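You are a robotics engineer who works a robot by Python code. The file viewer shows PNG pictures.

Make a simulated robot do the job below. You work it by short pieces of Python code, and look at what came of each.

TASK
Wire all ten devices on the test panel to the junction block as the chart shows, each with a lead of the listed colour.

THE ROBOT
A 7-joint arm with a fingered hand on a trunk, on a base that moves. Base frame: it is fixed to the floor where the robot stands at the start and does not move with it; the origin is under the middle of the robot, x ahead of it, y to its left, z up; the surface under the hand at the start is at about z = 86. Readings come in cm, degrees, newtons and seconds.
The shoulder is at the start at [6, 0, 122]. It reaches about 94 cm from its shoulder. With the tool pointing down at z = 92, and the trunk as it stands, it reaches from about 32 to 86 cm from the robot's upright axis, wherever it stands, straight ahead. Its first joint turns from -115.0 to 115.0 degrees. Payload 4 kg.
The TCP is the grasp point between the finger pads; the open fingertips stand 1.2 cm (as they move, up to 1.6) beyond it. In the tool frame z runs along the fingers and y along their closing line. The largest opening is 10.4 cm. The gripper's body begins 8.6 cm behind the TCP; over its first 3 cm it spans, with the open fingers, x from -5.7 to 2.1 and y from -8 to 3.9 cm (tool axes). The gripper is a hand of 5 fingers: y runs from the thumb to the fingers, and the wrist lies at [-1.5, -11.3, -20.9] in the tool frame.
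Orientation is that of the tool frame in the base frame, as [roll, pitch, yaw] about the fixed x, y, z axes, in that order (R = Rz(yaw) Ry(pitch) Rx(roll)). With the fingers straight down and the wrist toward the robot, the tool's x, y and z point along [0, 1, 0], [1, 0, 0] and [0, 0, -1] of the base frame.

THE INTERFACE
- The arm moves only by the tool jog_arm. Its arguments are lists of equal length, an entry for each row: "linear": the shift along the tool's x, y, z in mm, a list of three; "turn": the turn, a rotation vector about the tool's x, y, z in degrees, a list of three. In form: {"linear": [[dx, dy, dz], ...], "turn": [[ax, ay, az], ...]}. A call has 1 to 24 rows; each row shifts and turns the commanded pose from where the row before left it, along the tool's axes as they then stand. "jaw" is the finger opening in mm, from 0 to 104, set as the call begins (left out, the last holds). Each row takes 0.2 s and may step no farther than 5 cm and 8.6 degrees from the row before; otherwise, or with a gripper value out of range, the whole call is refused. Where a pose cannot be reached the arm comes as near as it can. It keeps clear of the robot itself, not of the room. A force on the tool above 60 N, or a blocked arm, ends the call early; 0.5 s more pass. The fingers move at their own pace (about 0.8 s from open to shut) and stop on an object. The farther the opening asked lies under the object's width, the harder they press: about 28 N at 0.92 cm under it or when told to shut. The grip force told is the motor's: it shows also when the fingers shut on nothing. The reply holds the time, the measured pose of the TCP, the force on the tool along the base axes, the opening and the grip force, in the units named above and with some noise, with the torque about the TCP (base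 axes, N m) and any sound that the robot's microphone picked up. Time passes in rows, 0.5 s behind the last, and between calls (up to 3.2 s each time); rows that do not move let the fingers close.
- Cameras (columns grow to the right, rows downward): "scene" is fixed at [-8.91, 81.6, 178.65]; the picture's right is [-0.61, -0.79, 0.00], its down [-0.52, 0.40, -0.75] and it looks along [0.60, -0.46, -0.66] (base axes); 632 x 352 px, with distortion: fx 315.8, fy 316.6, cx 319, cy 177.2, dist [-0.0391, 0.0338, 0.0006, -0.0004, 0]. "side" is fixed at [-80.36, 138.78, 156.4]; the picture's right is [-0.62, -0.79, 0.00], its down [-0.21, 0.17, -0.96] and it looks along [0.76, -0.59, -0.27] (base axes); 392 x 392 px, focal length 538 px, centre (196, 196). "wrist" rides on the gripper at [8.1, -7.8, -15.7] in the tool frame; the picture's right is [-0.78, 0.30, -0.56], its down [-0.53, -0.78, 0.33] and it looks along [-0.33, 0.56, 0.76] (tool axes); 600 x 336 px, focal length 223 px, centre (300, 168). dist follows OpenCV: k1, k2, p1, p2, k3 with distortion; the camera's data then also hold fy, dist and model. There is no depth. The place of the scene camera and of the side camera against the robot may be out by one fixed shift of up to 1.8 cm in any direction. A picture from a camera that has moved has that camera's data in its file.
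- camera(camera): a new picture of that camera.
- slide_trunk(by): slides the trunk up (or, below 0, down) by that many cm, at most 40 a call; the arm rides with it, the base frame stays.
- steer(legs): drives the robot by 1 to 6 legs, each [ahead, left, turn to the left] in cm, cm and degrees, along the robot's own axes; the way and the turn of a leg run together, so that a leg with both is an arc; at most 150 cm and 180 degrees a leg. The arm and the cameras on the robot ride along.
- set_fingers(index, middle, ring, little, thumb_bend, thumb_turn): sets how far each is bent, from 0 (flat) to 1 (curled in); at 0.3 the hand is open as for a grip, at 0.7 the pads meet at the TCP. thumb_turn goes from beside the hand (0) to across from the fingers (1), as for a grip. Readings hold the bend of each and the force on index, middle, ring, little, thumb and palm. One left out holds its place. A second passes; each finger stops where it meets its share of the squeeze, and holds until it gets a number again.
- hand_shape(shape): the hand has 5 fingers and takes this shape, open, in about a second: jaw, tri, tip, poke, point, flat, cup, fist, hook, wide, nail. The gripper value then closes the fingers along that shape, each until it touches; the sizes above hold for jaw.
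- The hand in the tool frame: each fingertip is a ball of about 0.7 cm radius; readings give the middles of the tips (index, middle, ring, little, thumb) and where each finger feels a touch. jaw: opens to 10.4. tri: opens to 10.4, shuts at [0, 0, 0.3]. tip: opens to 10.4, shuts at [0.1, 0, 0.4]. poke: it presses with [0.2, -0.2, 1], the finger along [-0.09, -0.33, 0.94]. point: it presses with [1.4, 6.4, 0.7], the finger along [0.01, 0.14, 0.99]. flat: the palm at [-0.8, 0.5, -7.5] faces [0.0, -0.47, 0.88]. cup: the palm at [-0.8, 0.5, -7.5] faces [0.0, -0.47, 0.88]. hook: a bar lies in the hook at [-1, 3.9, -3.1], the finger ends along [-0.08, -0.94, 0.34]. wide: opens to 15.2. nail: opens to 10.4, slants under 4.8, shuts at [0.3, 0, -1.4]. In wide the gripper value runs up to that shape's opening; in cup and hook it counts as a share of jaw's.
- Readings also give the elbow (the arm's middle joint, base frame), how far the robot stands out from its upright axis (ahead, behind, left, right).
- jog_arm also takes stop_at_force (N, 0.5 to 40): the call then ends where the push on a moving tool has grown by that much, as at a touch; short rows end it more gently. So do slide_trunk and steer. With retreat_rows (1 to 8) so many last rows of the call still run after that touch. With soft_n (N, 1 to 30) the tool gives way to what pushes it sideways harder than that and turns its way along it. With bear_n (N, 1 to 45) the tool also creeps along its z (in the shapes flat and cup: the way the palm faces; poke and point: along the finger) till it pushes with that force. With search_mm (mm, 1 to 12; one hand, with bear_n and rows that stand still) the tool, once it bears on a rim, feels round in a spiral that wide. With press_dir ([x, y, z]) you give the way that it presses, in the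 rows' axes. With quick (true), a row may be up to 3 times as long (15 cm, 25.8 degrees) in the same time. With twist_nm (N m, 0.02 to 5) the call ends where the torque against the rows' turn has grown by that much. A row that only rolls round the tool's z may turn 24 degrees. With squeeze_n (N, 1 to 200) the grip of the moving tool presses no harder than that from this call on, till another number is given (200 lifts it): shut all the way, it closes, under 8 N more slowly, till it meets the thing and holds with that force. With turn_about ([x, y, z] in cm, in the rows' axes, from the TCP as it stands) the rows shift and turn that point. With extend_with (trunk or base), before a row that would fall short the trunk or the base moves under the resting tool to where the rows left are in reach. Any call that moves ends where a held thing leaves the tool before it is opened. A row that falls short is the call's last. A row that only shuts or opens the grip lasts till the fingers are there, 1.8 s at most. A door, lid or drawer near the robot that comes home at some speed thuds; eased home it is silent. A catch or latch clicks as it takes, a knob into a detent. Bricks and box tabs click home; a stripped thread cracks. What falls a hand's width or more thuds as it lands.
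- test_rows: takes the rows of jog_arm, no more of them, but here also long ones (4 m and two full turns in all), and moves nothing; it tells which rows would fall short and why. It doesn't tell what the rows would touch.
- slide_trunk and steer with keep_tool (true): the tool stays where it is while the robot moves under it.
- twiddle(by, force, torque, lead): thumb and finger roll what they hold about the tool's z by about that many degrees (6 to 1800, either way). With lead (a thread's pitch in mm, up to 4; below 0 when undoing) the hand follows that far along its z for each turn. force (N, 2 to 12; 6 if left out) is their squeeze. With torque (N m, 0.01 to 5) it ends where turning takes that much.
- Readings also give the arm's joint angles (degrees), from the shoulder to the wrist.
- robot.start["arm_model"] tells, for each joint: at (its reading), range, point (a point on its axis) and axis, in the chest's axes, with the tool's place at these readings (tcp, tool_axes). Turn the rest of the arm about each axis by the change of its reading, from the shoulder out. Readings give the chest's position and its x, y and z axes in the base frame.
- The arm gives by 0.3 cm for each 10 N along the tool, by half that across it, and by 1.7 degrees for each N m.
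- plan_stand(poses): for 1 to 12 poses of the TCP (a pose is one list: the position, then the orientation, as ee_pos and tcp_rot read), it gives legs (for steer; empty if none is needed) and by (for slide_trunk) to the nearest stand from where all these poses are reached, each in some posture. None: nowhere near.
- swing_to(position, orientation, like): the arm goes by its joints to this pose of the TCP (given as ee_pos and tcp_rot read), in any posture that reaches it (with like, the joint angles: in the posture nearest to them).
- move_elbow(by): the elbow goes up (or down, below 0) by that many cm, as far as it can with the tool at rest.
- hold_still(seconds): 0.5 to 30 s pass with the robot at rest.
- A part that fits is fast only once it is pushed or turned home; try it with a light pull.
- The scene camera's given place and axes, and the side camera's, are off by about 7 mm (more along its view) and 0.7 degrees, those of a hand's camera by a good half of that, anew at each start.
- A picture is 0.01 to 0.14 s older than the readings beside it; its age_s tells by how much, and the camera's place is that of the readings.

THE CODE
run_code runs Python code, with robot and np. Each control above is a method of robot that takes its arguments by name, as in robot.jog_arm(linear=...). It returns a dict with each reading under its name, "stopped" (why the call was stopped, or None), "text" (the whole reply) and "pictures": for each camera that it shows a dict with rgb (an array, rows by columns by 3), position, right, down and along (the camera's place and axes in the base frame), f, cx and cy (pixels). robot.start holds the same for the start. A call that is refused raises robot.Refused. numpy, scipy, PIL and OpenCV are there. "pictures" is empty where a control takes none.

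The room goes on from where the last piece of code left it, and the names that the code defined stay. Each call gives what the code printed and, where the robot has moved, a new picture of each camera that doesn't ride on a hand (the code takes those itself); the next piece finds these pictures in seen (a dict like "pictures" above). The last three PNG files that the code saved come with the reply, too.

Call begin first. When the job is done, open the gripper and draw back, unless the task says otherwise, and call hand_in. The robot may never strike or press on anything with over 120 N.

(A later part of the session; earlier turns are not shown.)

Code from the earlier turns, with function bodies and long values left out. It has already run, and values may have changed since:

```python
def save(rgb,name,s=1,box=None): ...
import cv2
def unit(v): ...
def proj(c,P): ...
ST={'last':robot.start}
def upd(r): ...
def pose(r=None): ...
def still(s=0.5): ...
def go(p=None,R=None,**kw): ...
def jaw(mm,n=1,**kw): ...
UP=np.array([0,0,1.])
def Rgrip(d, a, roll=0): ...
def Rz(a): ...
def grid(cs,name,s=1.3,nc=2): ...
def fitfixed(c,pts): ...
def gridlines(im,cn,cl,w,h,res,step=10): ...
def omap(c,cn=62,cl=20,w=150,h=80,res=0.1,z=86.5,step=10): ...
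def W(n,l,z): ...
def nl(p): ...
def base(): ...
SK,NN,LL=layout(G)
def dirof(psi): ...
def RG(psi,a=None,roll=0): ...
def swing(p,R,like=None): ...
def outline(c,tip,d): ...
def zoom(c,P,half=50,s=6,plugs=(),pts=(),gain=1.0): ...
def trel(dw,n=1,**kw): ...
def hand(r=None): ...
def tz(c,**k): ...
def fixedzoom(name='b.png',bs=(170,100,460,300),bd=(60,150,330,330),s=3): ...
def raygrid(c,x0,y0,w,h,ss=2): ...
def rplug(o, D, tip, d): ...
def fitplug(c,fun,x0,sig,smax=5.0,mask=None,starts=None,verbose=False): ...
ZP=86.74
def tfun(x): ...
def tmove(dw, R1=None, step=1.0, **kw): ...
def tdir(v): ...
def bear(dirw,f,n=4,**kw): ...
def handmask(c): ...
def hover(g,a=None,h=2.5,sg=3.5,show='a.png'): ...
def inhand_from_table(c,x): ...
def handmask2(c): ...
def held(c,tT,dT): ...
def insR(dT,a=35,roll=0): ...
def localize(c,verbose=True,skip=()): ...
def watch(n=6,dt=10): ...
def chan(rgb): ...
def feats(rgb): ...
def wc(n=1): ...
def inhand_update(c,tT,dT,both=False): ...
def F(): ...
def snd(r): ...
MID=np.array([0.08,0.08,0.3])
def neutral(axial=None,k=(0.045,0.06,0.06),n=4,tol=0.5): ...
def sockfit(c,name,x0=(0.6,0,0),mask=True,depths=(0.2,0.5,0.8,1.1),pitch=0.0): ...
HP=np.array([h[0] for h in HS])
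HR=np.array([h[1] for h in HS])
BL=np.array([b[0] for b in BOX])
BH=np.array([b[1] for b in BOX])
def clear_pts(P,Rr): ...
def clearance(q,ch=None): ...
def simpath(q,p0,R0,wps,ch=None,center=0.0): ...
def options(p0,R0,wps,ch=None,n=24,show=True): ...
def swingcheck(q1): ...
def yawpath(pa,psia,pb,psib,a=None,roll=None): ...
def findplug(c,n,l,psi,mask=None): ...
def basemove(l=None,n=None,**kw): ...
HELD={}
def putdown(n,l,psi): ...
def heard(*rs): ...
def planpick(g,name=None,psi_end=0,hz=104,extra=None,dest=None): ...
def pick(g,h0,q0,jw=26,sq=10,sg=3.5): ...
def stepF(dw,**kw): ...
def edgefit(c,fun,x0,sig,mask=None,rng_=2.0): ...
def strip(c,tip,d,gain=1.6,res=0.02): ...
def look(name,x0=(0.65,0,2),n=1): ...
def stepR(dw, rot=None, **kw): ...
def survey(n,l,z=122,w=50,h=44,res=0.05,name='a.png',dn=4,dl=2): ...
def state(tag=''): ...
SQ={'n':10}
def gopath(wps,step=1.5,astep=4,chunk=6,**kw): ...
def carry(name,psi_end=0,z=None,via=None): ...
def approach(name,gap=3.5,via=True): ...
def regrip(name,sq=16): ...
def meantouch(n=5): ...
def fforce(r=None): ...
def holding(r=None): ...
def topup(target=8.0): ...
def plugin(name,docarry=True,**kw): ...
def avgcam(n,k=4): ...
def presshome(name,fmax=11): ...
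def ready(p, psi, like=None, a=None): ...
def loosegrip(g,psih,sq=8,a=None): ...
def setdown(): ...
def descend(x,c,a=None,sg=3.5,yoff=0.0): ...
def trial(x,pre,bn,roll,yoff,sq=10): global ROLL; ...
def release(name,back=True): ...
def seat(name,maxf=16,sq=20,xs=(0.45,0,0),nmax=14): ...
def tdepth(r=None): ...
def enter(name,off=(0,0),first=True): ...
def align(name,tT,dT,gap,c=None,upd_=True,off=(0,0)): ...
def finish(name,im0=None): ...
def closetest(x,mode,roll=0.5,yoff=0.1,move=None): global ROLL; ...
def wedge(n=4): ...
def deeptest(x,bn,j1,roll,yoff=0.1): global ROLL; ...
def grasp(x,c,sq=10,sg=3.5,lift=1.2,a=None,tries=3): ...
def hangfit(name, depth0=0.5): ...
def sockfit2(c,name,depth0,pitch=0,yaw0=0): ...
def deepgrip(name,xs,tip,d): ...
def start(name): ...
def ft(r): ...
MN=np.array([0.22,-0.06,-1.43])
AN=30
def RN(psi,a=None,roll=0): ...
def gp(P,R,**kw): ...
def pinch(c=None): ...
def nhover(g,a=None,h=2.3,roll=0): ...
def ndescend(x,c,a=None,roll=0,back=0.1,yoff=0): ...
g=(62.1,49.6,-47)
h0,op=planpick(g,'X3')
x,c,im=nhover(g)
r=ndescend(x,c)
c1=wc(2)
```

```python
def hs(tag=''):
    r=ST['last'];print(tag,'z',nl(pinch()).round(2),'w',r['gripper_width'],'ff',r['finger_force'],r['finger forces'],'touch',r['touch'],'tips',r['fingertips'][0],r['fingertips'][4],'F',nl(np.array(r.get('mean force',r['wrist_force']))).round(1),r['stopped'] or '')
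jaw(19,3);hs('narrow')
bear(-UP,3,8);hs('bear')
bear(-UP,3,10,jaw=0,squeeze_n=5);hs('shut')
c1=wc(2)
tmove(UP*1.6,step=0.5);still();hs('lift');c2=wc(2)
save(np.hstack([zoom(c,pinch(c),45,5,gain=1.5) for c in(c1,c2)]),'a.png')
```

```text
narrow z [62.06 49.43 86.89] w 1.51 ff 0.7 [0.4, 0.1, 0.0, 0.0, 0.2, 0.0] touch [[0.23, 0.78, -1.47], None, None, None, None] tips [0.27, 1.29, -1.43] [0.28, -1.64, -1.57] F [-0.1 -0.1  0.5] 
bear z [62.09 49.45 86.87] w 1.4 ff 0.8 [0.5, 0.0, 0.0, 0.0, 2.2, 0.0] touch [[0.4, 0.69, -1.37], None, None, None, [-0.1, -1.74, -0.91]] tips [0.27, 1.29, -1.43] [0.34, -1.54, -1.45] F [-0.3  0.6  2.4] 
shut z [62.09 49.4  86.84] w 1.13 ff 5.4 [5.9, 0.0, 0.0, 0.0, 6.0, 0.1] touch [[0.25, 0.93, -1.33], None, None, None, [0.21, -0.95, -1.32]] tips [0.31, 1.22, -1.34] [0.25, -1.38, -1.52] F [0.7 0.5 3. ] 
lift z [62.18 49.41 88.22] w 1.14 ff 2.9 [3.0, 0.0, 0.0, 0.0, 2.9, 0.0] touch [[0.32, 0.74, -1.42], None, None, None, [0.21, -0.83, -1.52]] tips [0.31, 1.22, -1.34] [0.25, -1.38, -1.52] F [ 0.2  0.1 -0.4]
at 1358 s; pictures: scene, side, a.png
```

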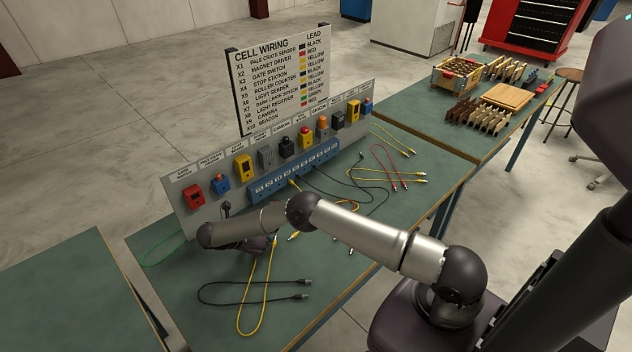

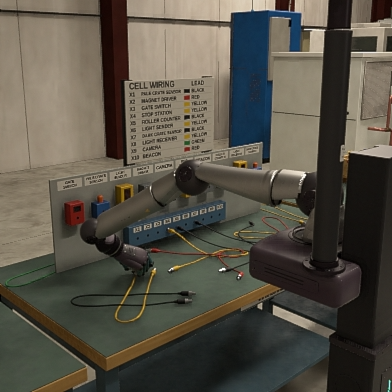

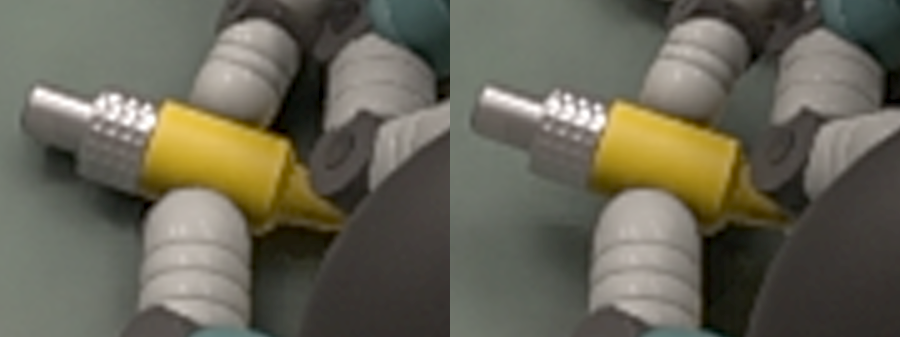

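```python
tmove(UP*-0.7,step=0.35);still()
ims=[]
for sq in(8,12,16,22,200):
    jaw(0,5,squeeze_n=sq);hs(str(sq));still(2);hs('   ')
    c=wc(1);ims.append(zoom(c,pinch(c),45,4,gain=1.5))
    if not holding(): break
grid(ims,'a.png',1,3)
```

```text
8 z [62.18 49.53 87.43] w 1.08 ff 4.0 [3.3, 0.1, 0.1, 0.0, 3.2, 0.0] touch [[0.41, 0.6, -1.36], None, None, None, [0.36, -0.82, -1.48]] tips [0.41, 1.14, -1.47] [0.25, -1.38, -1.52] F [-0.1 -0.1 -0.2] 
    z [62.18 49.53 87.43] w 1.08 ff 3.4 [3.1, 0.0, 0.0, 0.1, 3.2, 0.0] touch [[0.45, 0.68, -1.34], None, None, None, [0.31, -0.82, -1.45]] tips [0.41, 1.14, -1.47] [0.25, -1.38, -1.52] F [-0.1 -0.  -0.3] 
12 z [62.18 49.53 87.43] w 1.0 ff 5.9 [4.6, 0.0, 0.0, 0.0, 4.6, 0.1] touch [[0.32, 0.58, -1.44], None, None, None, [0.39, -0.81, -1.5]] tips [0.27, 1.08, -1.41] [0.25, -1.38, -1.52] F [-0.2  0.3 -0.2] 
    z [62.18 49.53 87.43] w 1.0 ff 5.5 [4.6, 0.0, 0.1, 0.0, 4.6, 0.0] touch [[0.3, 0.59, -1.37], None, None, None, [0.36, -0.79, -1.5]] tips [0.27, 1.08, -1.41] [0.25, -1.38, -1.52] F [-0.1  0.1 -0.2] 
16 z [62.18 49.52 87.43] w 0.98 ff 7.7 [6.5, 0.0, 0.1, 0.0, 6.6, 0.1] touch [[0.34, 0.58, -1.49], None, None, None, [0.43, -0.72, -1.44]] tips [0.27, 1.08, -1.41] [0.25, -1.38, -1.52] F [-0.1 -0.1 -0.1] 
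    z [62.18 49.53 87.43] w 0.98 ff 7.2 [6.6, 0.0, 0.0, 0.1, 6.5, 0.0] touch [[0.33, 0.7, -1.36], None, None, None, [0.29, -0.82, -1.5]] tips [0.27, 1.08, -1.41] [0.25, -1.38, -1.52] F [ 0.1 -0.  -0.2] 
22 z [62.18 49.52 87.43] w 0.93 ff 9.8 [8.8, 0.0, 0.0, 0.0, 8.8, 0.0] touch [[0.23, 0.69, -1.4], None, None, None, [0.29, -0.76, -1.48]] tips [0.27, 1.08, -1.41] [0.36, -1.4, -1.45] F [-0.1 -0.1 -0.3] 
    z [62.18 49.53 87.43] w 0.92 ff 9.9 [8.9, 0.0, 0.1, 0.0, 9.1, 0.0] touch [[0.39, 0.75, -1.41], None, None, None, [0.31, -0.81, -1.53]] tips [0.37, 1.15, -1.4] [0.36, -1.4, -1.45] F [-0.1  0.2 -0.2] 
200 z [62.18 49.52 87.43] w 0.94 ff 12.5 [11.0, 0.0, 0.0, 0.0, 11.1, 0.0] touch [[0.41, 0.84, -1.45], None, None, None, [0.39, -0.79, -1.48]] tips [0.31, 1.03, -1.33] [0.44, -1.27, -1.48] F [ 0.2 -0.  -0.4] 
    z [62.18 49.52 87.43] w 0.94 ff 12.0 [11.1, 0.0, 0.0, 0.0, 11.0, 0.0] touch [[0.44, 0.68, -1.38], None, None, None, [0.39, -0.8, -1.53]] tips [0.31, 1.03, -1.33] [0.44, -1.27, -1.48] F [-0.2 -0.  -0.1]
at 1375 s; pictures: scene, side, a.png
```

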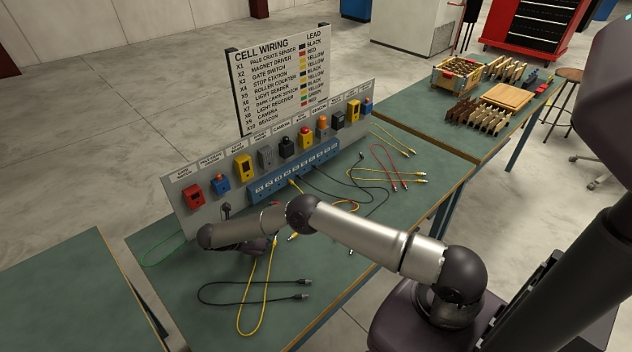

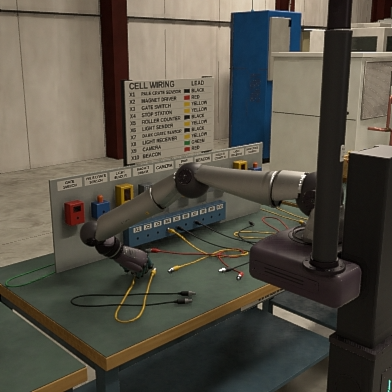

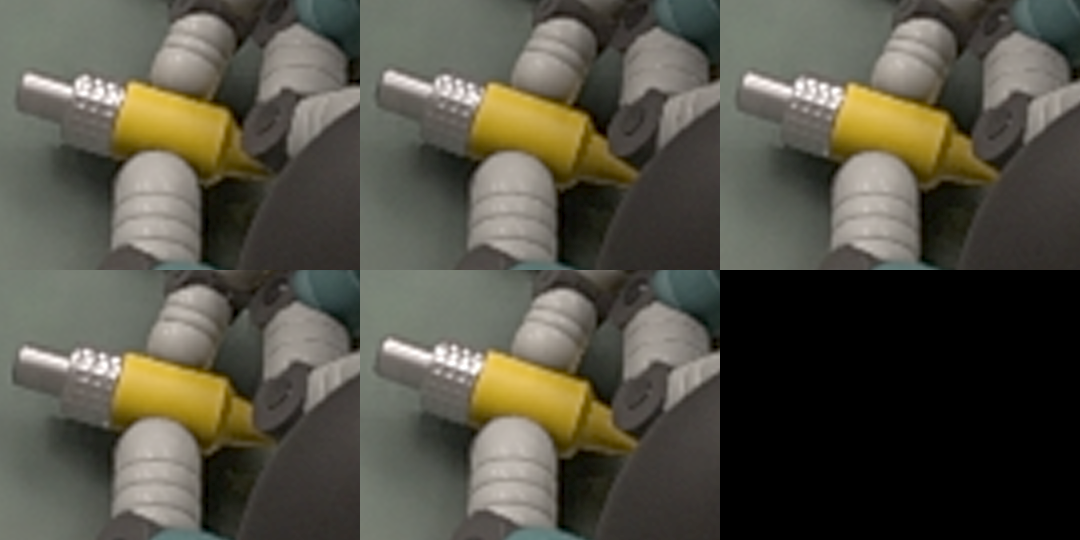

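```python
gp(W(62.2,49.5,90),RN(-45),step=0.8);hs('up')
gp(W(65,44,90),RN(-15),step=1,astep=4);hs('moved')
gp(W(65,44,87.6),RN(-15),step=0.6,stop_at_force=3)
r=tmove(UP*-1.2,step=0.2,stop_at_force=2);hs('down');jaw(24,3);tmove(UP*2.5)
g=(65,44,-15);AN=35
x,c,im=nhover(g)
r=ndescend(x,c);hs('touch');bear(-UP,3,6);hs('bear')
bear(-UP,3,10,jaw=0,squeeze_n=5);hs('shut')
c1=wc(2)
tmove(UP*1.0,step=0.5);still();hs('lift');c2=wc(2)
save(np.hstack([im]+[zoom(c,pinch(c),45,5,gain=1.5) for c in(c1,c2)]),'a.png',0.9)
```

```text
up z [62.18 49.34 90.11] w 0.94 ff 12.2 [11.2, 0.0, 0.0, 0.1, 11.1, 0.0] touch [[0.44, 0.69, -1.43], None, None, None, [0.44, -0.83, -1.54]] tips [0.31, 1.03, -1.33] [0.44, -1.27, -1.48] F [-0.1  0.  -0.3] 
moved z [64.97 44.03 89.87] w 0.93 ff 13.1 [11.4, 0.0, 0.1, 0.0, 11.3, 0.0] touch [[0.25, 0.72, -1.43], None, None, None, [0.27, -0.87, -1.53]] tips [0.31, 1.03, -1.33] [0.32, -1.31, -1.52] F [-0.2  0.4 -0.3] 
down z [65.   44.07 87.54] w 0.92 ff 18.0 [15.5, 0.1, 0.1, 0.1, 15.7, 0.0] touch [[0.4, 0.74, -1.44], None, None, None, [0.35, -0.78, -1.51]] tips [0.31, 1.03, -1.33] [0.32, -1.31, -1.52] F [-0.3  0.1  0.2] stopped in row 3: the force on the tool changed by as much as was asked; the commanded pose now lies on the row's line, as far along as the tool got
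plug [ 64.83  44.48 -40.83] 0.384
touch [64.9  44.56 88.24] stopped in row 3: th [0.0, 0.1, 2.3, 0.0, 0.0, 0.0] [None, None, [-3.38, 2.59, -2.84], None, None]
touch z [64.9  44.56 88.24] w 2.41 ff 0.2 [0.0, 0.1, 2.3, 0.0, 0.0, 0.0] touch [None, None, [-3.38, 2.59, -2.84], None, None] tips [0.2, 1.87, -1.4] [0.23, -2.03, -1.51] F [-0.4 -0.6  2.4] stopped in row 3: the force on the tool changed by as much as was asked; the commanded pose now lies on the row's line, as far along as the tool got
bear z [64.92 44.57 88.23] w 2.41 ff 0.0 [0.1, 0.1, 2.3, 0.0, 0.0, 0.1] touch [None, None, [-3.41, 2.48, -2.84], None, None] tips [0.2, 1.87, -1.4] [0.23, -2.03, -1.51] F [-0.1 -0.3  2.8] 
Traceback (most recent call last):
  File "code112", line 8, in <module>
    bear(-UP,3,10,jaw=0,squeeze_n=5);hs('shut')
                                     ~~^^^^^^^^
  File "code110", line 2, in hs
    r=ST['last'];print(tag,'z',nl(pinch()).round(2),'w',r['gripper_width'],'ff',r['finger_force'],r['finger forces'],'touch',r['touch'],'tips',r['fingertips'][0],r['fingertips'][4],'F',nl(np.array(r.get('mean force',r['wrist_force']))).round(1),r['stopped'] or '')
                                                                                                                             ~^^^^^^^^^
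KeyError: 'touch'
at 1393 s; pictures: scene, side
```

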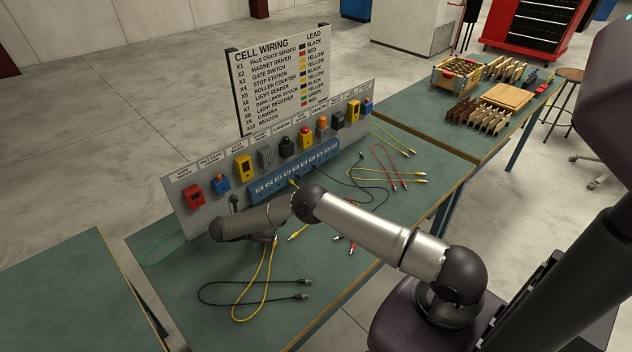

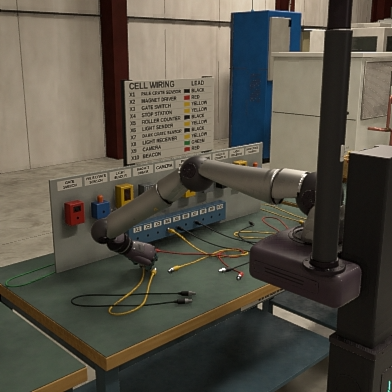

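```python
def hs(tag=''):
    r=ST['last'];print(tag,'z',nl(pinch()).round(2),'w',r['gripper_width'],'ff',r['finger_force'],r['finger forces'],'touch',r.get('touch'),'F',nl(np.array(r.get('mean force',r['wrist_force']))).round(1),heard(r),(r['stopped'] or '')[:25])
hs();jaw(24,3);tmove(UP*6,step=1.5);AN=30
still();c=wc(2);save(omap(c,60,44,30,26,0.035,86.6,5),'a.png');save(c['rgb'],'b.png',1.5)
```

```text
z [64.78 44.5  88.13] w 0.01 ff 5.1 [0.1, 0.0, 0.0, 0.1, 0.0, 0.1] touch None F [-0.1  0.1  2. ]  
at 1398 s; pictures: scene, side, a.png, b.png
```

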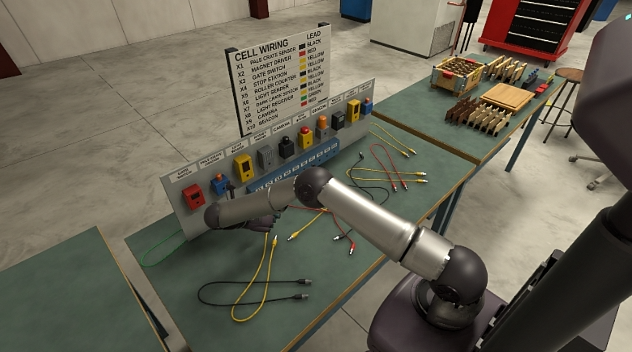

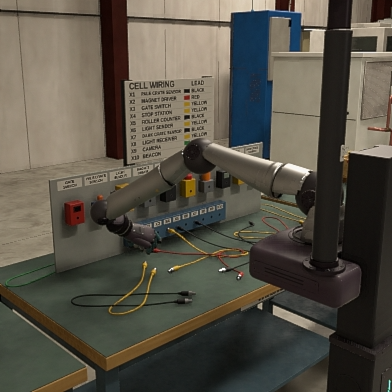

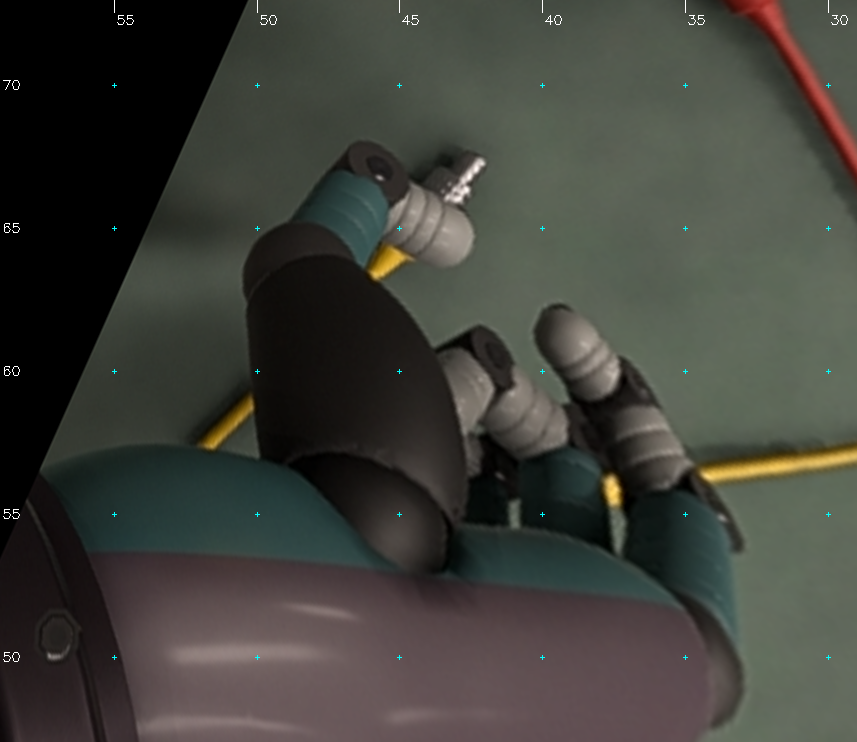

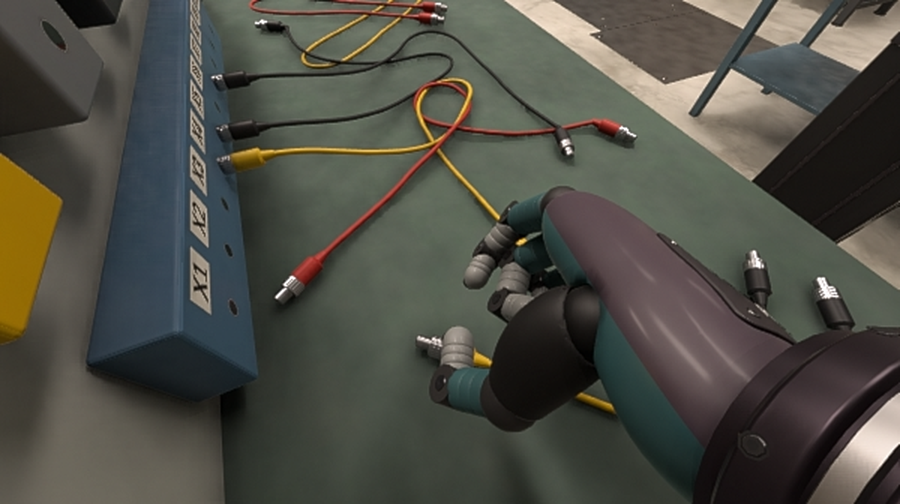

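```python
_hm2_tip=handmask2 if '_hm2_tip' not in globals() else _hm2_tip
_hm_tip=handmask if '_hm_tip' not in globals() else _hm_tip
def isnail(): return ST['last'].get('shape')=='nail'
def _nailmask(c,grow=0.0):
    p,R=c['tool'];m=np.zeros((336,600),np.uint8);ft=ST['last']['fingertips']
    for k,r0 in((0,0.62+grow),(4,0.85+grow)):
        t=np.array(ft[k]);back=np.array([0,0.88 if k==0 else -0.85,-0.47 if k==0 else -0.5])
        for s in np.arange(0,3.1,0.4):
            q=p+R@(t+back*s);uv=proj(c,q);rad=(r0+0.08*s)*223/((q-c['position'])@c['along'])
            cv2.circle(m,(int(uv[0]),int(uv[1])),int(rad+0.5),1,-1)
    cv2.fillPoly(m,[np.array([(324,225),(330,205),(324,195),(345,150),(372,120),(600,200),(600,336),(380,336),(320,270)])],1)
    return m>0
def handmask2(c): return _nailmask(c) if isnail() else _hm2_tip(c)
def handmask(c): return _nailmask(c,0.15) if isnail() else _hm_tip(c)
def pz(c,**k): return zoom(c,pinch(c)+c['tool'][1]@np.array([0.8,0,0.5]),**k) if isnail() else tz(c,**k)
def ramp(target=9.0):
    # raise the squeeze in small steps
    for k in range(5):
        f=fforce()
        if not holding(): print('!! nothing held');return False
        if f>target*0.8 or SQ['n']>=199: break
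        new=SQ['n']*min(1.6,target/f);SQ['n']=200 if new>28 else new
        jaw(0,4,squeeze_n=float(SQ['n']))
    return holding()
def ngrasp(x,c,a=None,roll=0,back=0.15,target=9):
    r=ndescend(x,c,a=a,roll=roll,back=back)
    bear(-UP,3,6);hs('  bear');ff=ST['last']['finger forces']
    if pinch()[2]>87.05 or max(ff[1:4])>1.0: print('!! odd touch');return None
    bear(-UP,3,10,jaw=0,squeeze_n=5);SQ['n']=5;hs('  shut')
    c1=wc(1);p,R=c1['tool'];zt=0.5*(pinch(c1)[2]+pinch()[2]);dep=np.clip(0.5*(zt-ZP)+0.05,0.0,0.25)
    dT=R.T@dirof(x[2]);B=W(x[0],x[1],pinch(c1)[2]-dep);tT=R.T@(B+dirof(x[2])*3.25-p)
    tmove(UP*0.9,step=0.45);still();ok=ramp(target);hs('  lift')
    c2=wc(2);t2,d2,xx,f=inhand_update(c2,tT,dT);t2,d2,xx2,f=inhand_update(c2,t2,d2)
    HELD.update(t=t2,d=d2,g=x);print('  in hand',t2,d2,xx,xx2)
    return pz(c2,gain=1.6,half=45,s=5,plugs=[held(c2,t2,d2)])
g=(73.6,33.6,30)
R=RN(30);wps=[(W(70,33,95)-R@MN,R),(W(g[0],g[1],ZP)-R@MN,R),(W(70,33.4,92)-RN(0)@MN,RN(0)),(W(74.7,33.4,91.6)-RN(0)@MN,RN(0))]
p0,R0=pose();print(simpath(np.array(ST['last']['joint angles']),p0,R0,[(W(62,38,96),RN(0))]+wps))
for p_,R_ in wps: print(clear_pts(p_+HP@R_.T,HR).round(1))
```

```text
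{'q': array([  3.96,  77.  ,  21.06,  55.71,  94.6 , -54.6 , -23.67]), 'margin': np.float64(30.373704326407648), 'err': np.float64(0.0004189554423920325), 'arm': np.float64(18.815665565494214), 'hand': np.float64(0.021107181415249032), 'elbow': np.float64(129.5325867387559), 'trav': np.float64(132.44632951823306)}
[ 8.8 13.2 17.4 13.4  9.   7.1  4.9  6.   8.3  8. ]
[ 5.2  9.6 11.7  7.3  3.   1.6  1.3  0.5  0.   0.7]
[ 5.   9.2 13.3 11.1  8.3  6.9  6.6  5.7  5.3  6. ]
[0.3 4.5 8.6 6.4 4.  3.4 2.2 3.1 4.9 1.9]
at 1398 s; pictures: none, as the robot has not moved
```

```python
go(W(62,38,96),RN(0),step=2);go(wps[0][0],wps[0][1],step=1.5);jaw(24);state()
x,c,im=nhover(g)
im2=ngrasp(x,c)
save(np.hstack([im]+([im2] if im2 is not None else [])),'a.png')
```

```text
tcp [70.4  33.36 93.63] q [ 12.  61.  17.  84.  68. -29. -16.] clear 26.9 4.9 w 2.45 ff 0.1 [0.0, 0.0, 0.0, 0.0, 0.0, 0.1]  
plug [73.49 33.37 35.68] 0.222
touch [73.38 33.28 86.75] stopped in row 8: th [0.0, 0.1, 0.0, 0.1, 0.5, 0.0] [None, None, None, None, [-0.17, -2.27, -0.73]]
  bear z [73.41 33.3  86.76] w 2.46 ff 0.0 [0.1, 0.0, 0.0, 0.1, 2.2, 0.0] touch [None, None, None, None, [-0.2, -2.14, -0.66]] F [-0.6  0.   2.7]  
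  shut z [73.33 33.28 86.84] w 0.98 ff 4.9 [7.6, 0.0, 0.0, 0.1, 6.2, 0.0] touch [[0.33, 0.82, -1.15], None, None, None, [0.22, -0.91, -1.32]] F [ 0.2 -0.2  2.7]  
  lift z [73.4  33.23 87.63] w 0.88 ff 8.7 [8.5, 0.0, 0.1, 0.1, 8.5, 0.1] touch [[0.37, 0.57, -1.32], None, None, None, [0.33, -0.75, -1.52]] F [ 0.   0.1 -0.4]  
  in hand [ 3.13 -0.18  0.38] [ 0.86 -0.01  0.5 ] [ 0.18 -0.02 -2.14] [ 0.   -0.02  1.07]
at 1418 s; pictures: scene, side, a.png
```

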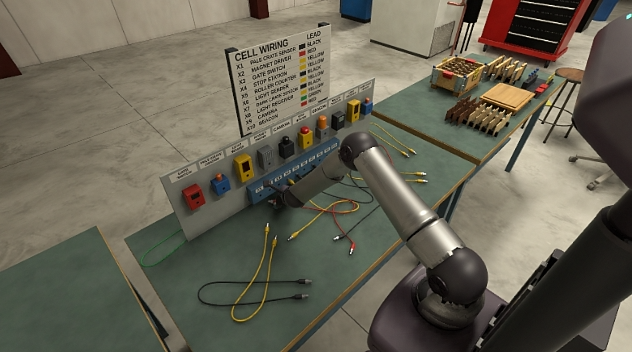

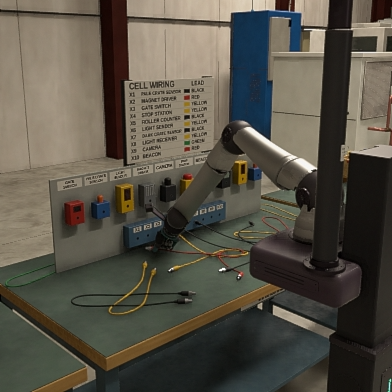

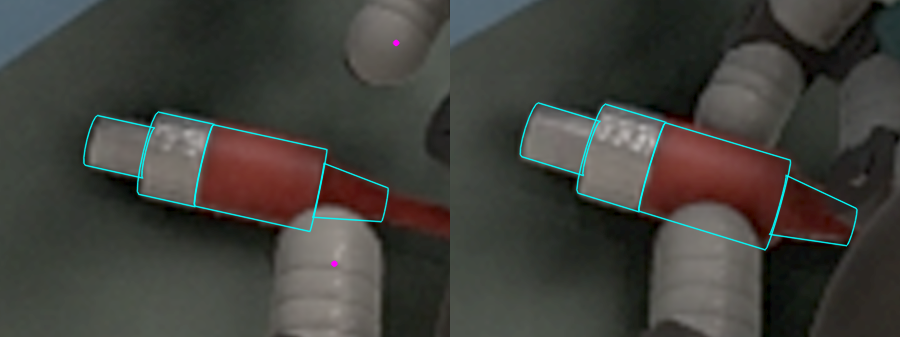

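```python
def tz(c,**k):
    p,R=c['tool'];return zoom(c,p+R@(np.array([1.1,0,-0.9]) if isnail() else np.array([0.8,0,0.6])),**k)
gopath([(W(71.5,33.3,91)-RN(25)@MN,RN(25))],step=1.0);hs('a')
im0=approach('X2',via=False);hs('b')
save(im0,'a.png')
```

```text
a z [71.49 33.33 91.03] w 0.85 ff 9.0 [8.6, 0.1, 0.1, 0.0, 8.5, 0.1] touch [[0.34, 0.56, -1.32], None, None, None, [0.28, -0.84, -1.45]] F [ 0.1 -0.1 -0.7]  
pre tcp [70.69 33.2  90.28] q [  5.  71.  19.  70.  91. -54. -13.] clear 22.2 4.9 w 0.88 ff 8.9 [9.0, 0.1, 0.1, 0.0, 9.0, 0.0]  
 tip-socket [-3.61  0.32 -0.1 ] dir [ 4.4  -0.12] inhand [ 0.01 -0.07 -4.29]
b z [70.17 33.26 91.63] w 0.88 ff 8.9 [9.0, 0.1, 0.1, 0.0, 9.0, 0.0] touch [[0.38, 0.62, -1.32], None, None, None, [0.35, -0.8, -1.53]] F [ 0.2 -0.3 -0.4]
at 1422 s; pictures: scene, side, a.png
```

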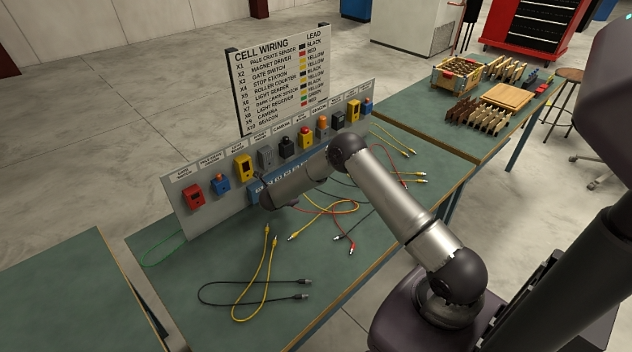

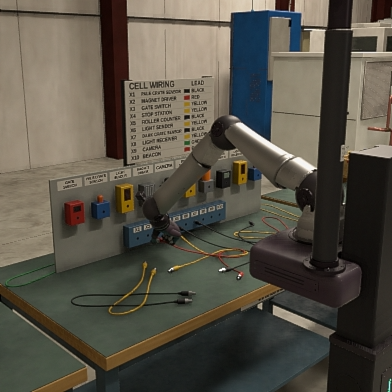

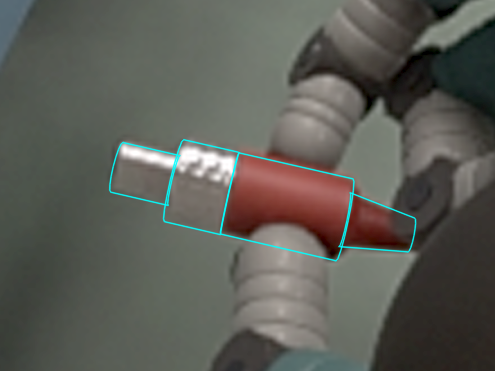

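```python
def enter(name,off=(0,0),first=True,fstop=2.0):
    t2,d2=HELD['t'],HELD['d'];f_=np.zeros(3)
    if first:
        tmove(HELD['dw']+LL*off[0]+UP*off[1],HELD['dR'],step=0.5,stop_at_force=4);topup()
        c,t2,d2,dw,dR,e=align(name,t2,d2,0.45,wc(2),upd_=True,off=off);HELD.update(t=t2,d=d2)
        tmove(dw,dR,step=0.4,stop_at_force=4);topup()
    c,_,_,dw,dR,e=align(name,t2,d2,0.3,upd_=False,off=off)
    if np.abs(nl(dw)[1:]).max()>0.08: tmove(dw,stop_at_force=4)
    im=tz(c,gain=1.6,plugs=[held(c,t2,d2)],pts=[SK[name]],half=55,s=4.5)
    for i in range(7):
        if not topup(): break
        r,f_=stepF(NN*0.18);print('     in',f_,r['finger_force'],r['gripper_width'],r['ft_torque'])
        if -f_[0]>fstop or r['stopped']: break
    c=localize(wc(),False,skip=(name,));e=nl(held(c,t2,d2)[0]-SK[name]);print(' entered: tip',e,'F',f_)
    im2=tz(c,gain=1.6,plugs=[held(c,t2,d2)],half=55,s=4.5)
    return e[0]>0.2 and holding(),[im,im2]
ok,ims=enter('X2');save(np.hstack(ims),'a.png');hs();state()
```

```text
tip-socket [-1.32  0.09  0.  ] dir [ 1.5 -0.1] inhand [-0.03 -0.03 -1.82]
no sockets
 tip-socket [-0.35  0.   -0.08] dir [ 0.4  -0.24] inhand 0
     in [-0.29 -0.54 -0.21] 8.6 0.9 [-0.01, 0.01, 0.03]
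     in [-0.16 -0.1  -0.13] 8.6 0.9 [-0.02, -0.03, 0.02]
     in [-2.41 -0.45 -0.67] 18.7 0.81 [0.02, -0.14, 0.02]
no sockets
 entered: tip [0.17 0.01 0.  ] F [-2.41 -0.45 -0.67]
 z [73.69 33.24 91.68] w 0.81 ff 18.7 [15.4, 0.0, 0.1, 0.0, 16.4, 0.0] touch [[0.91, 0.63, -1.29], None, None, None, [0.61, -0.76, -1.2]] F [-2.4 -0.4 -0.7]  
 tcp [74.2  33.12 90.33] q [  3.  78.  22.  54.  97. -60. -21.] clear 18.6 0.4 w 0.81 ff 18.7 [15.4, 0.0, 0.1, 0.0, 16.4, 0.0]
at 1429 s; pictures: scene, side, a.png
```

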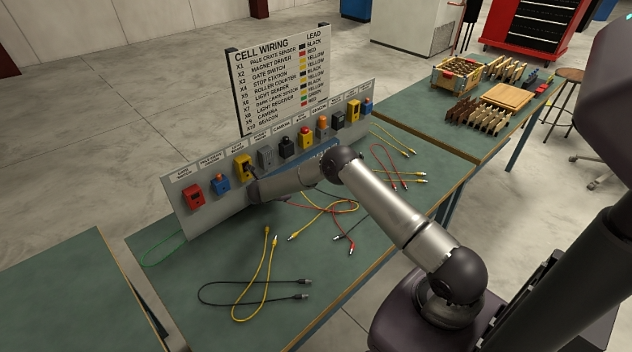

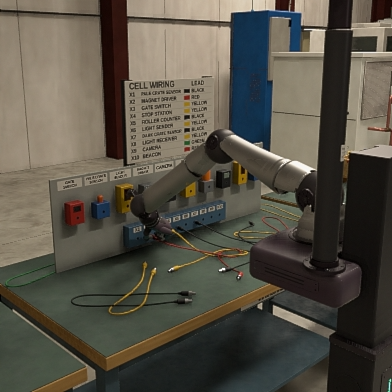

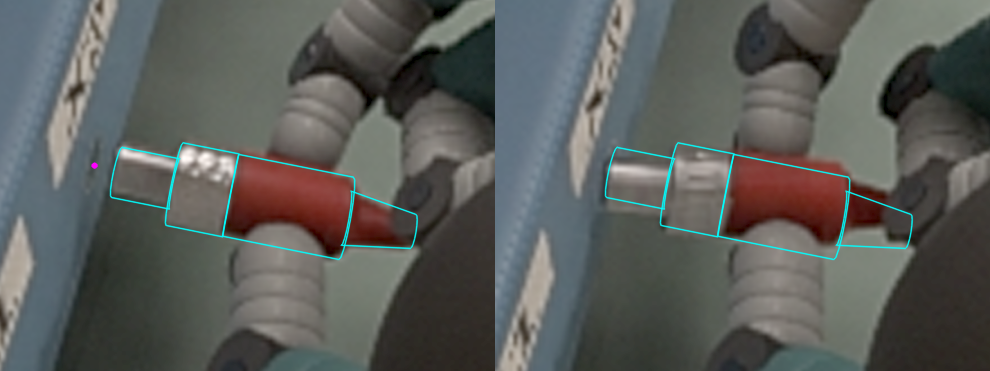

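```python
r=still(1);hs();print(r['ft_torque'],SQ)
jaw(0,4,squeeze_n=9);SQ['n']=9;r=still(1);hs();print(r['ft_torque'],r['fingertips'])
c=wc(2);save(np.hstack([tz(c,gain=1.6,half=55,s=4.5,pts=[SK['X2']])]),'a.png');save(c['rgb'],'b.png',1.5)
s=avgcam('side',3);save(s['rgb'],'c.png',6,box=(100,170,220,270))
```

```text
z [73.98 33.25 91.72] w 0.75 ff 8.3 [10.5, 0.0, 0.0, 0.0, 9.8, 0.0] touch [[0.37, 0.58, -1.25], None, None, None, [0.31, -0.81, -1.48]] F [-1.1 -0.6 -0.3]  
[-0.01, -0.02, 0.03] {'n': 19.36134453781513}
 z [73.99 33.26 91.72] w 0.8 ff 3.9 [5.4, 0.0, 0.0, 0.1, 5.0, 0.0] touch [[0.31, 0.54, -1.26], None, None, None, [0.28, -0.82, -1.43]] F [-0.4 -0.1 -0.5]  
[0.01, -0.01, 0.01] [[0.31, 1.07, -1.3], [-0.83, -0.25, -5.65], [-2.44, -0.51, -6.31], [-3.73, -0.66, -6.87], [0.33, -1.46, -1.42]]
at 1433 s; pictures: scene, side, a.png, b.png, c.png
```

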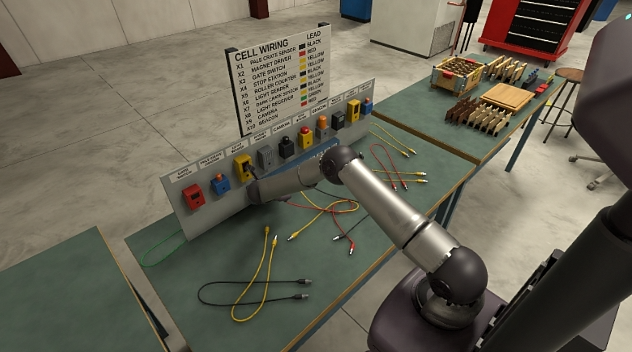

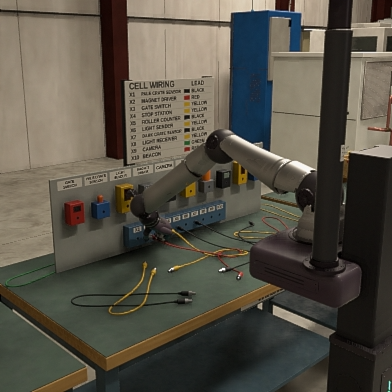

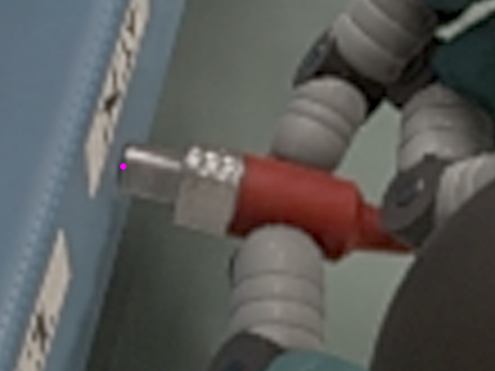

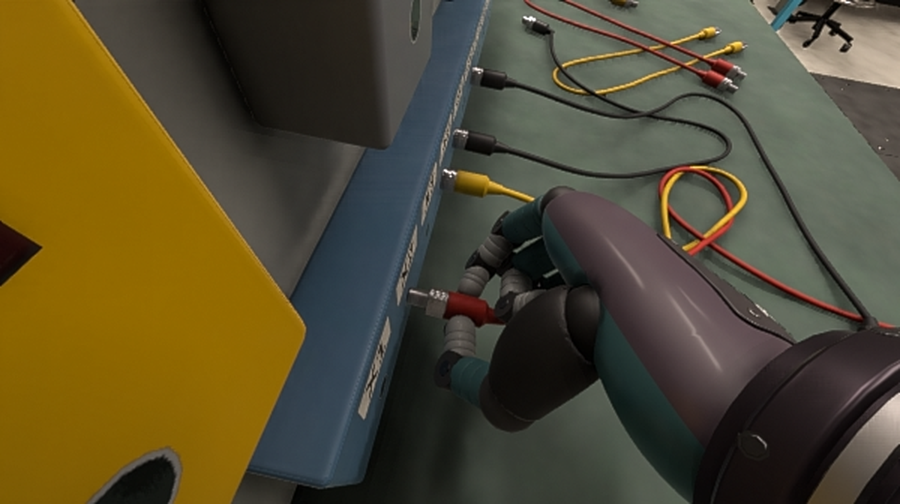

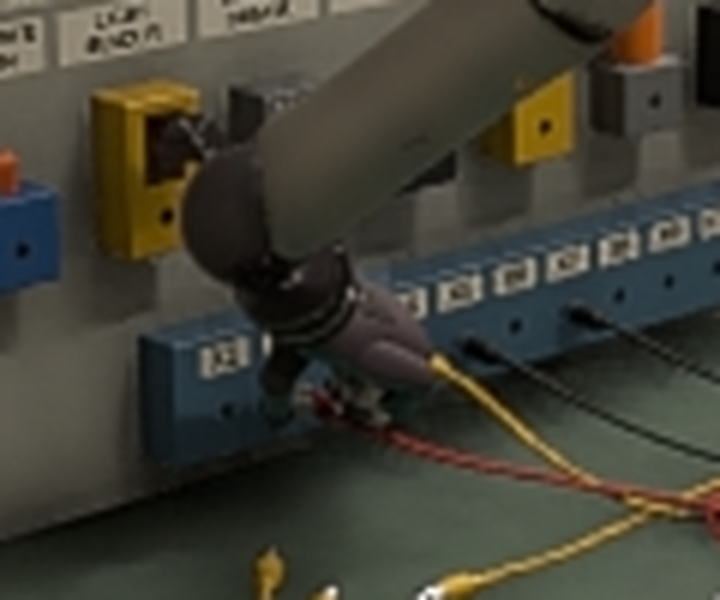

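```python
ims=[]
for i in range(5):
    r,f_=stepF(NN*0.15);c=wc(1);print(f_,r['finger forces'],r['gripper_width'],r['ft_torque'],r.get('touch'),heard(r))
    ims.append(tz(c,gain=1.6,half=50,s=4,pts=[SK['X2']]))
    if -f_[0]>3: break
grid(ims,'a.png',1,3)
```

```text
[-2.45 -0.41 -0.8 ] [8.4, 0.0, 0.0, 0.0, 8.2, 0.0] 0.85 [0.02, 0.01, -0.02] [[0.34, 0.59, -1.34], None, None, None, [0.35, -0.79, -1.53]] 
[-4.82 -0.02 -1.21] [8.6, 0.1, 0.0, 0.0, 8.4, 0.1] 0.84 [0.05, -0.07, 0.01] [[0.39, 0.54, -1.28], None, None, None, [0.29, -0.79, -1.41]]
at 1436 s; pictures: scene, side, a.png
```

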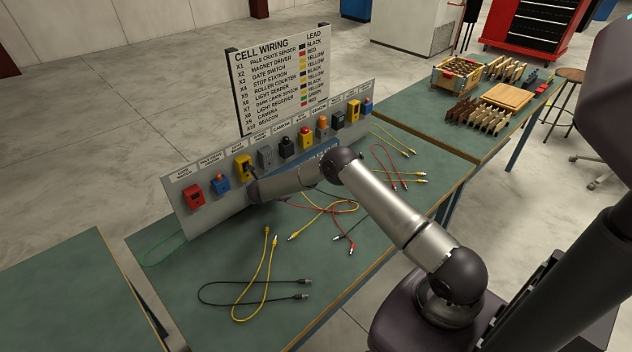

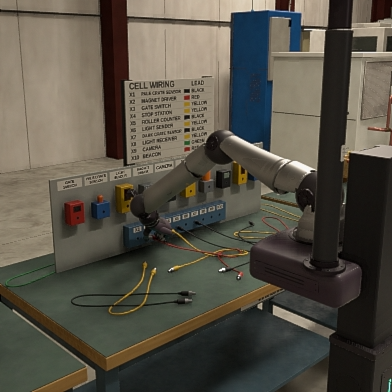

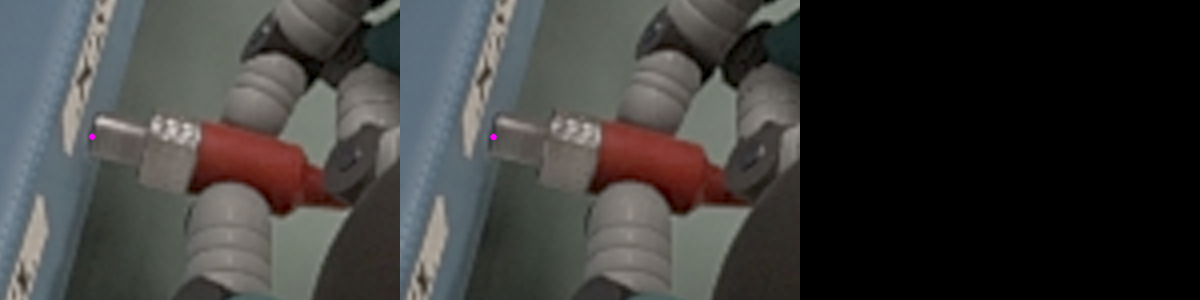

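```python
pC=pose()[0].copy()
tmove(NN*-2.8,step=0.5);still();hs()
c0=wc(3);c=localize(c0,True)
t2,d2,xx,f=inhand_update(c,HELD['t'],HELD['d']);t2,d2,xx2,f=inhand_update(c,t2,d2);print(t2,d2,xx,xx2)
tip,d=held(c,t2,d2);print('tip-socket',nl(tip-SK['X2']),np.degrees(nl(d)))
print('LOS',nl(unit(tip-c['position'])))
save(zoom(c,tip,60,8,plugs=[(tip,d)],pts=[SK[k] for k in('X1','X2','X3')],gain=1.6),'a.png')
print(np.mean([still()['touch'][0] for i in range(3)],0),np.mean([still()['touch'][4] for i in range(3)],0),ST['last']['fingertips'])
```

```text
z [71.47 33.24 91.61] w 0.84 ff 3.7 [5.4, 0.1, 0.0, 0.1, 5.4, 0.1] touch [[0.39, 0.62, -1.29], None, None, None, [0.39, -0.97, -1.36]] F [0.1 0.2 0.1]  
 loc [('X1', 0.94), ('X2', 0.95), ('X3', 0.95)] shift [0.04 0.02 0.01] res 0.3
[ 3.06 -0.26  0.33] [ 0.86 -0.03  0.5 ] [-0.08  0.04  4.93] [-0.01  0.    0.32]
tip-socket [-2.43 -0.29 -0.1 ] [57.09 -4.84 -0.3 ]
LOS [ 0.12 -0.43 -0.89]
[ 0.39  0.57 -1.31] [ 0.34 -0.89 -1.36] [[0.4, 1.06, -1.34], [-0.89, -0.29, -5.6], [-2.47, -0.53, -6.3], [-3.58, -0.66, -6.92], [0.4, -1.43, -1.56]]
at 1441 s; pictures: scene, side, a.png
```

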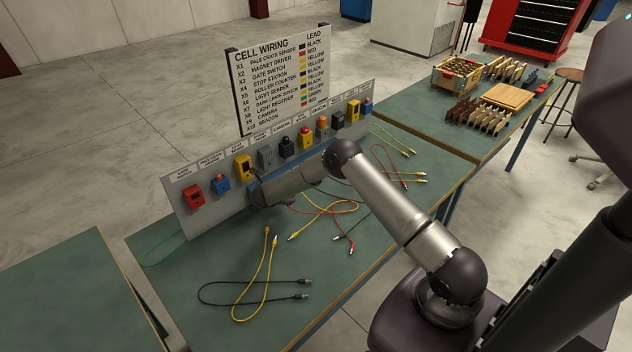

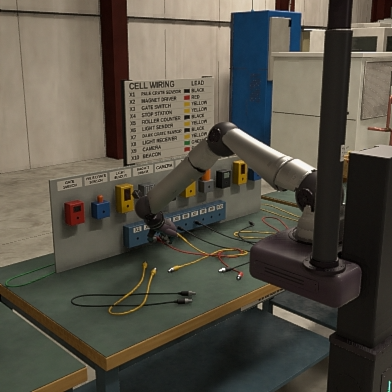

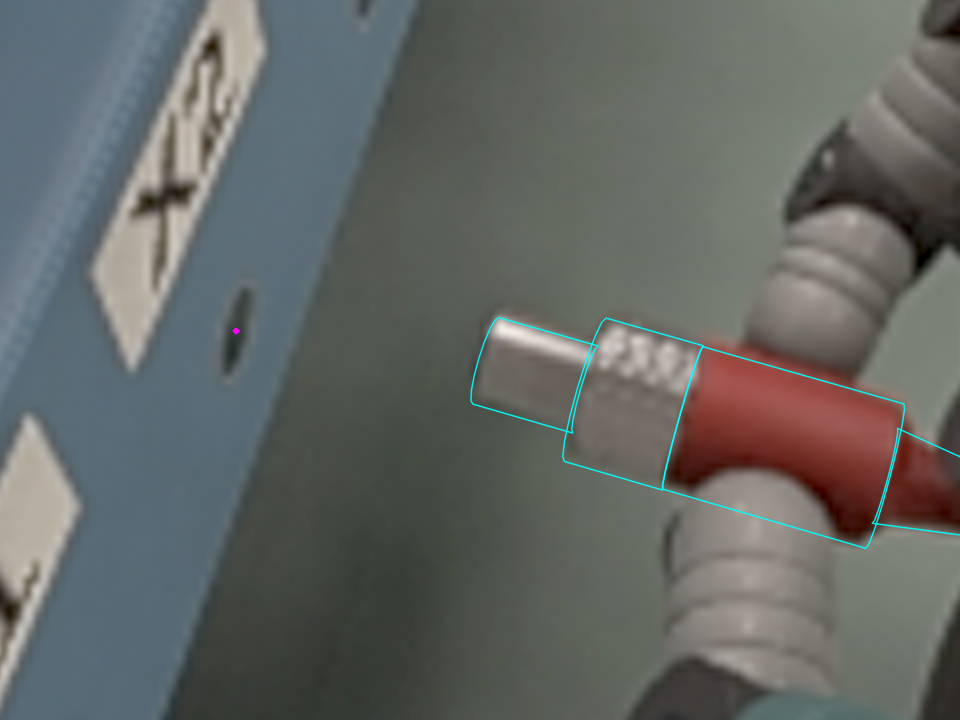

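```python
def seetip(name,c=None):
    c=localize(c or wc(1),False,skip=(name,)) if pinch()@NN<72.5 else (c or wc(1))
    t2,d2,xx,f=inhand_update(c,HELD['t'],HELD['d'])
    if abs(xx[2])>3.5 or abs(xx[0])>0.2: t2,d2,xx,f=inhand_update(c,t2,d2)
    HELD.update(t=t2,d=d2);tip,d=held(c,t2,d2);return c,tip,d
def probe(name,ss=(0,0.25,0.5,-0.25),turn=True):
    ims=[]
    for k,s in enumerate(ss):
        for it in range(3):
            c,tip,d=seetip(name);v=tip-c['position'];v=unit(v-NN*(v@NN));e=SK[name]+v*s-tip
            lat=e-NN*(e@NN);yaw=np.degrees(np.arctan2(d@LL,d@NN))
            if np.linalg.norm(lat)<0.07 and e@NN<0.6: break
            dR=None;dw=lat+NN*(e@NN-0.35)
            if turn and k==0 and it==0 and abs(yaw)>2.5:
                dR=Rz(-yaw*0.7);p=c['tool'][0];dw=dw+(tip-p)-dR@(tip-p)
            tmove(dw,dR,step=0.5,stop_at_force=3);still()
        for i in range(6):
            r,f_=stepF(NN*0.17)
            if -f_[0]>1.6 or r['stopped'] or not holding(): break
        c,tip,d=seetip(name);e=nl(tip-SK[name]);print('  probe',s,'steps',i+1,'tip',e,'yaw %.1f'%np.degrees(nl(d)[1]),'F',f_,r['finger forces'][0],r['gripper_width'])
        ims.append(tz(c,gain=1.6,plugs=[(tip,d)],pts=[SK[name]],half=50,s=4))
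        if not holding(): return False,ims
        if e[0]>0.25: HELD['s']=s;return True,ims
        stepF(NN*-0.5)
    return False,ims
HELD.update(t=t2,d=d2)
ok,ims=probe('X2',(0.25,0.5,0,-0.25));grid(ims,'a.png',1,3);print(ok);hs()
```

```text
probe 0.25 steps 4 tip [ 0.09  0.02 -0.17] yaw 3.1 F [-2.53 -0.36 -0.73] 8.5 0.8
  probe 0.5 steps 4 tip [ 0.22 -0.15 -0.39] yaw 1.6 F [-1.67 -0.4  -0.4 ] 7.3 0.84
  probe 0 steps 4 tip [ 0.   -0.06 -0.05] yaw 2.4 F [-2.76 -0.31 -0.86] 9.2 0.74
  probe -0.25 steps 3 tip [0.06 0.29 0.24] yaw 2.4 F [-2.22 -0.15 -0.33] 8.3 0.82
False
 z [73.85 33.4  92.25] w 0.81 ff 4.2 [5.3, 0.0, 0.1, 0.0, 5.3, 0.1] touch [[0.34, 0.78, -1.34], None, None, None, [0.31, -0.83, -1.4]] F [-0.1  0.2 -0.3]
at 1474 s; pictures: scene, side, a.png
```

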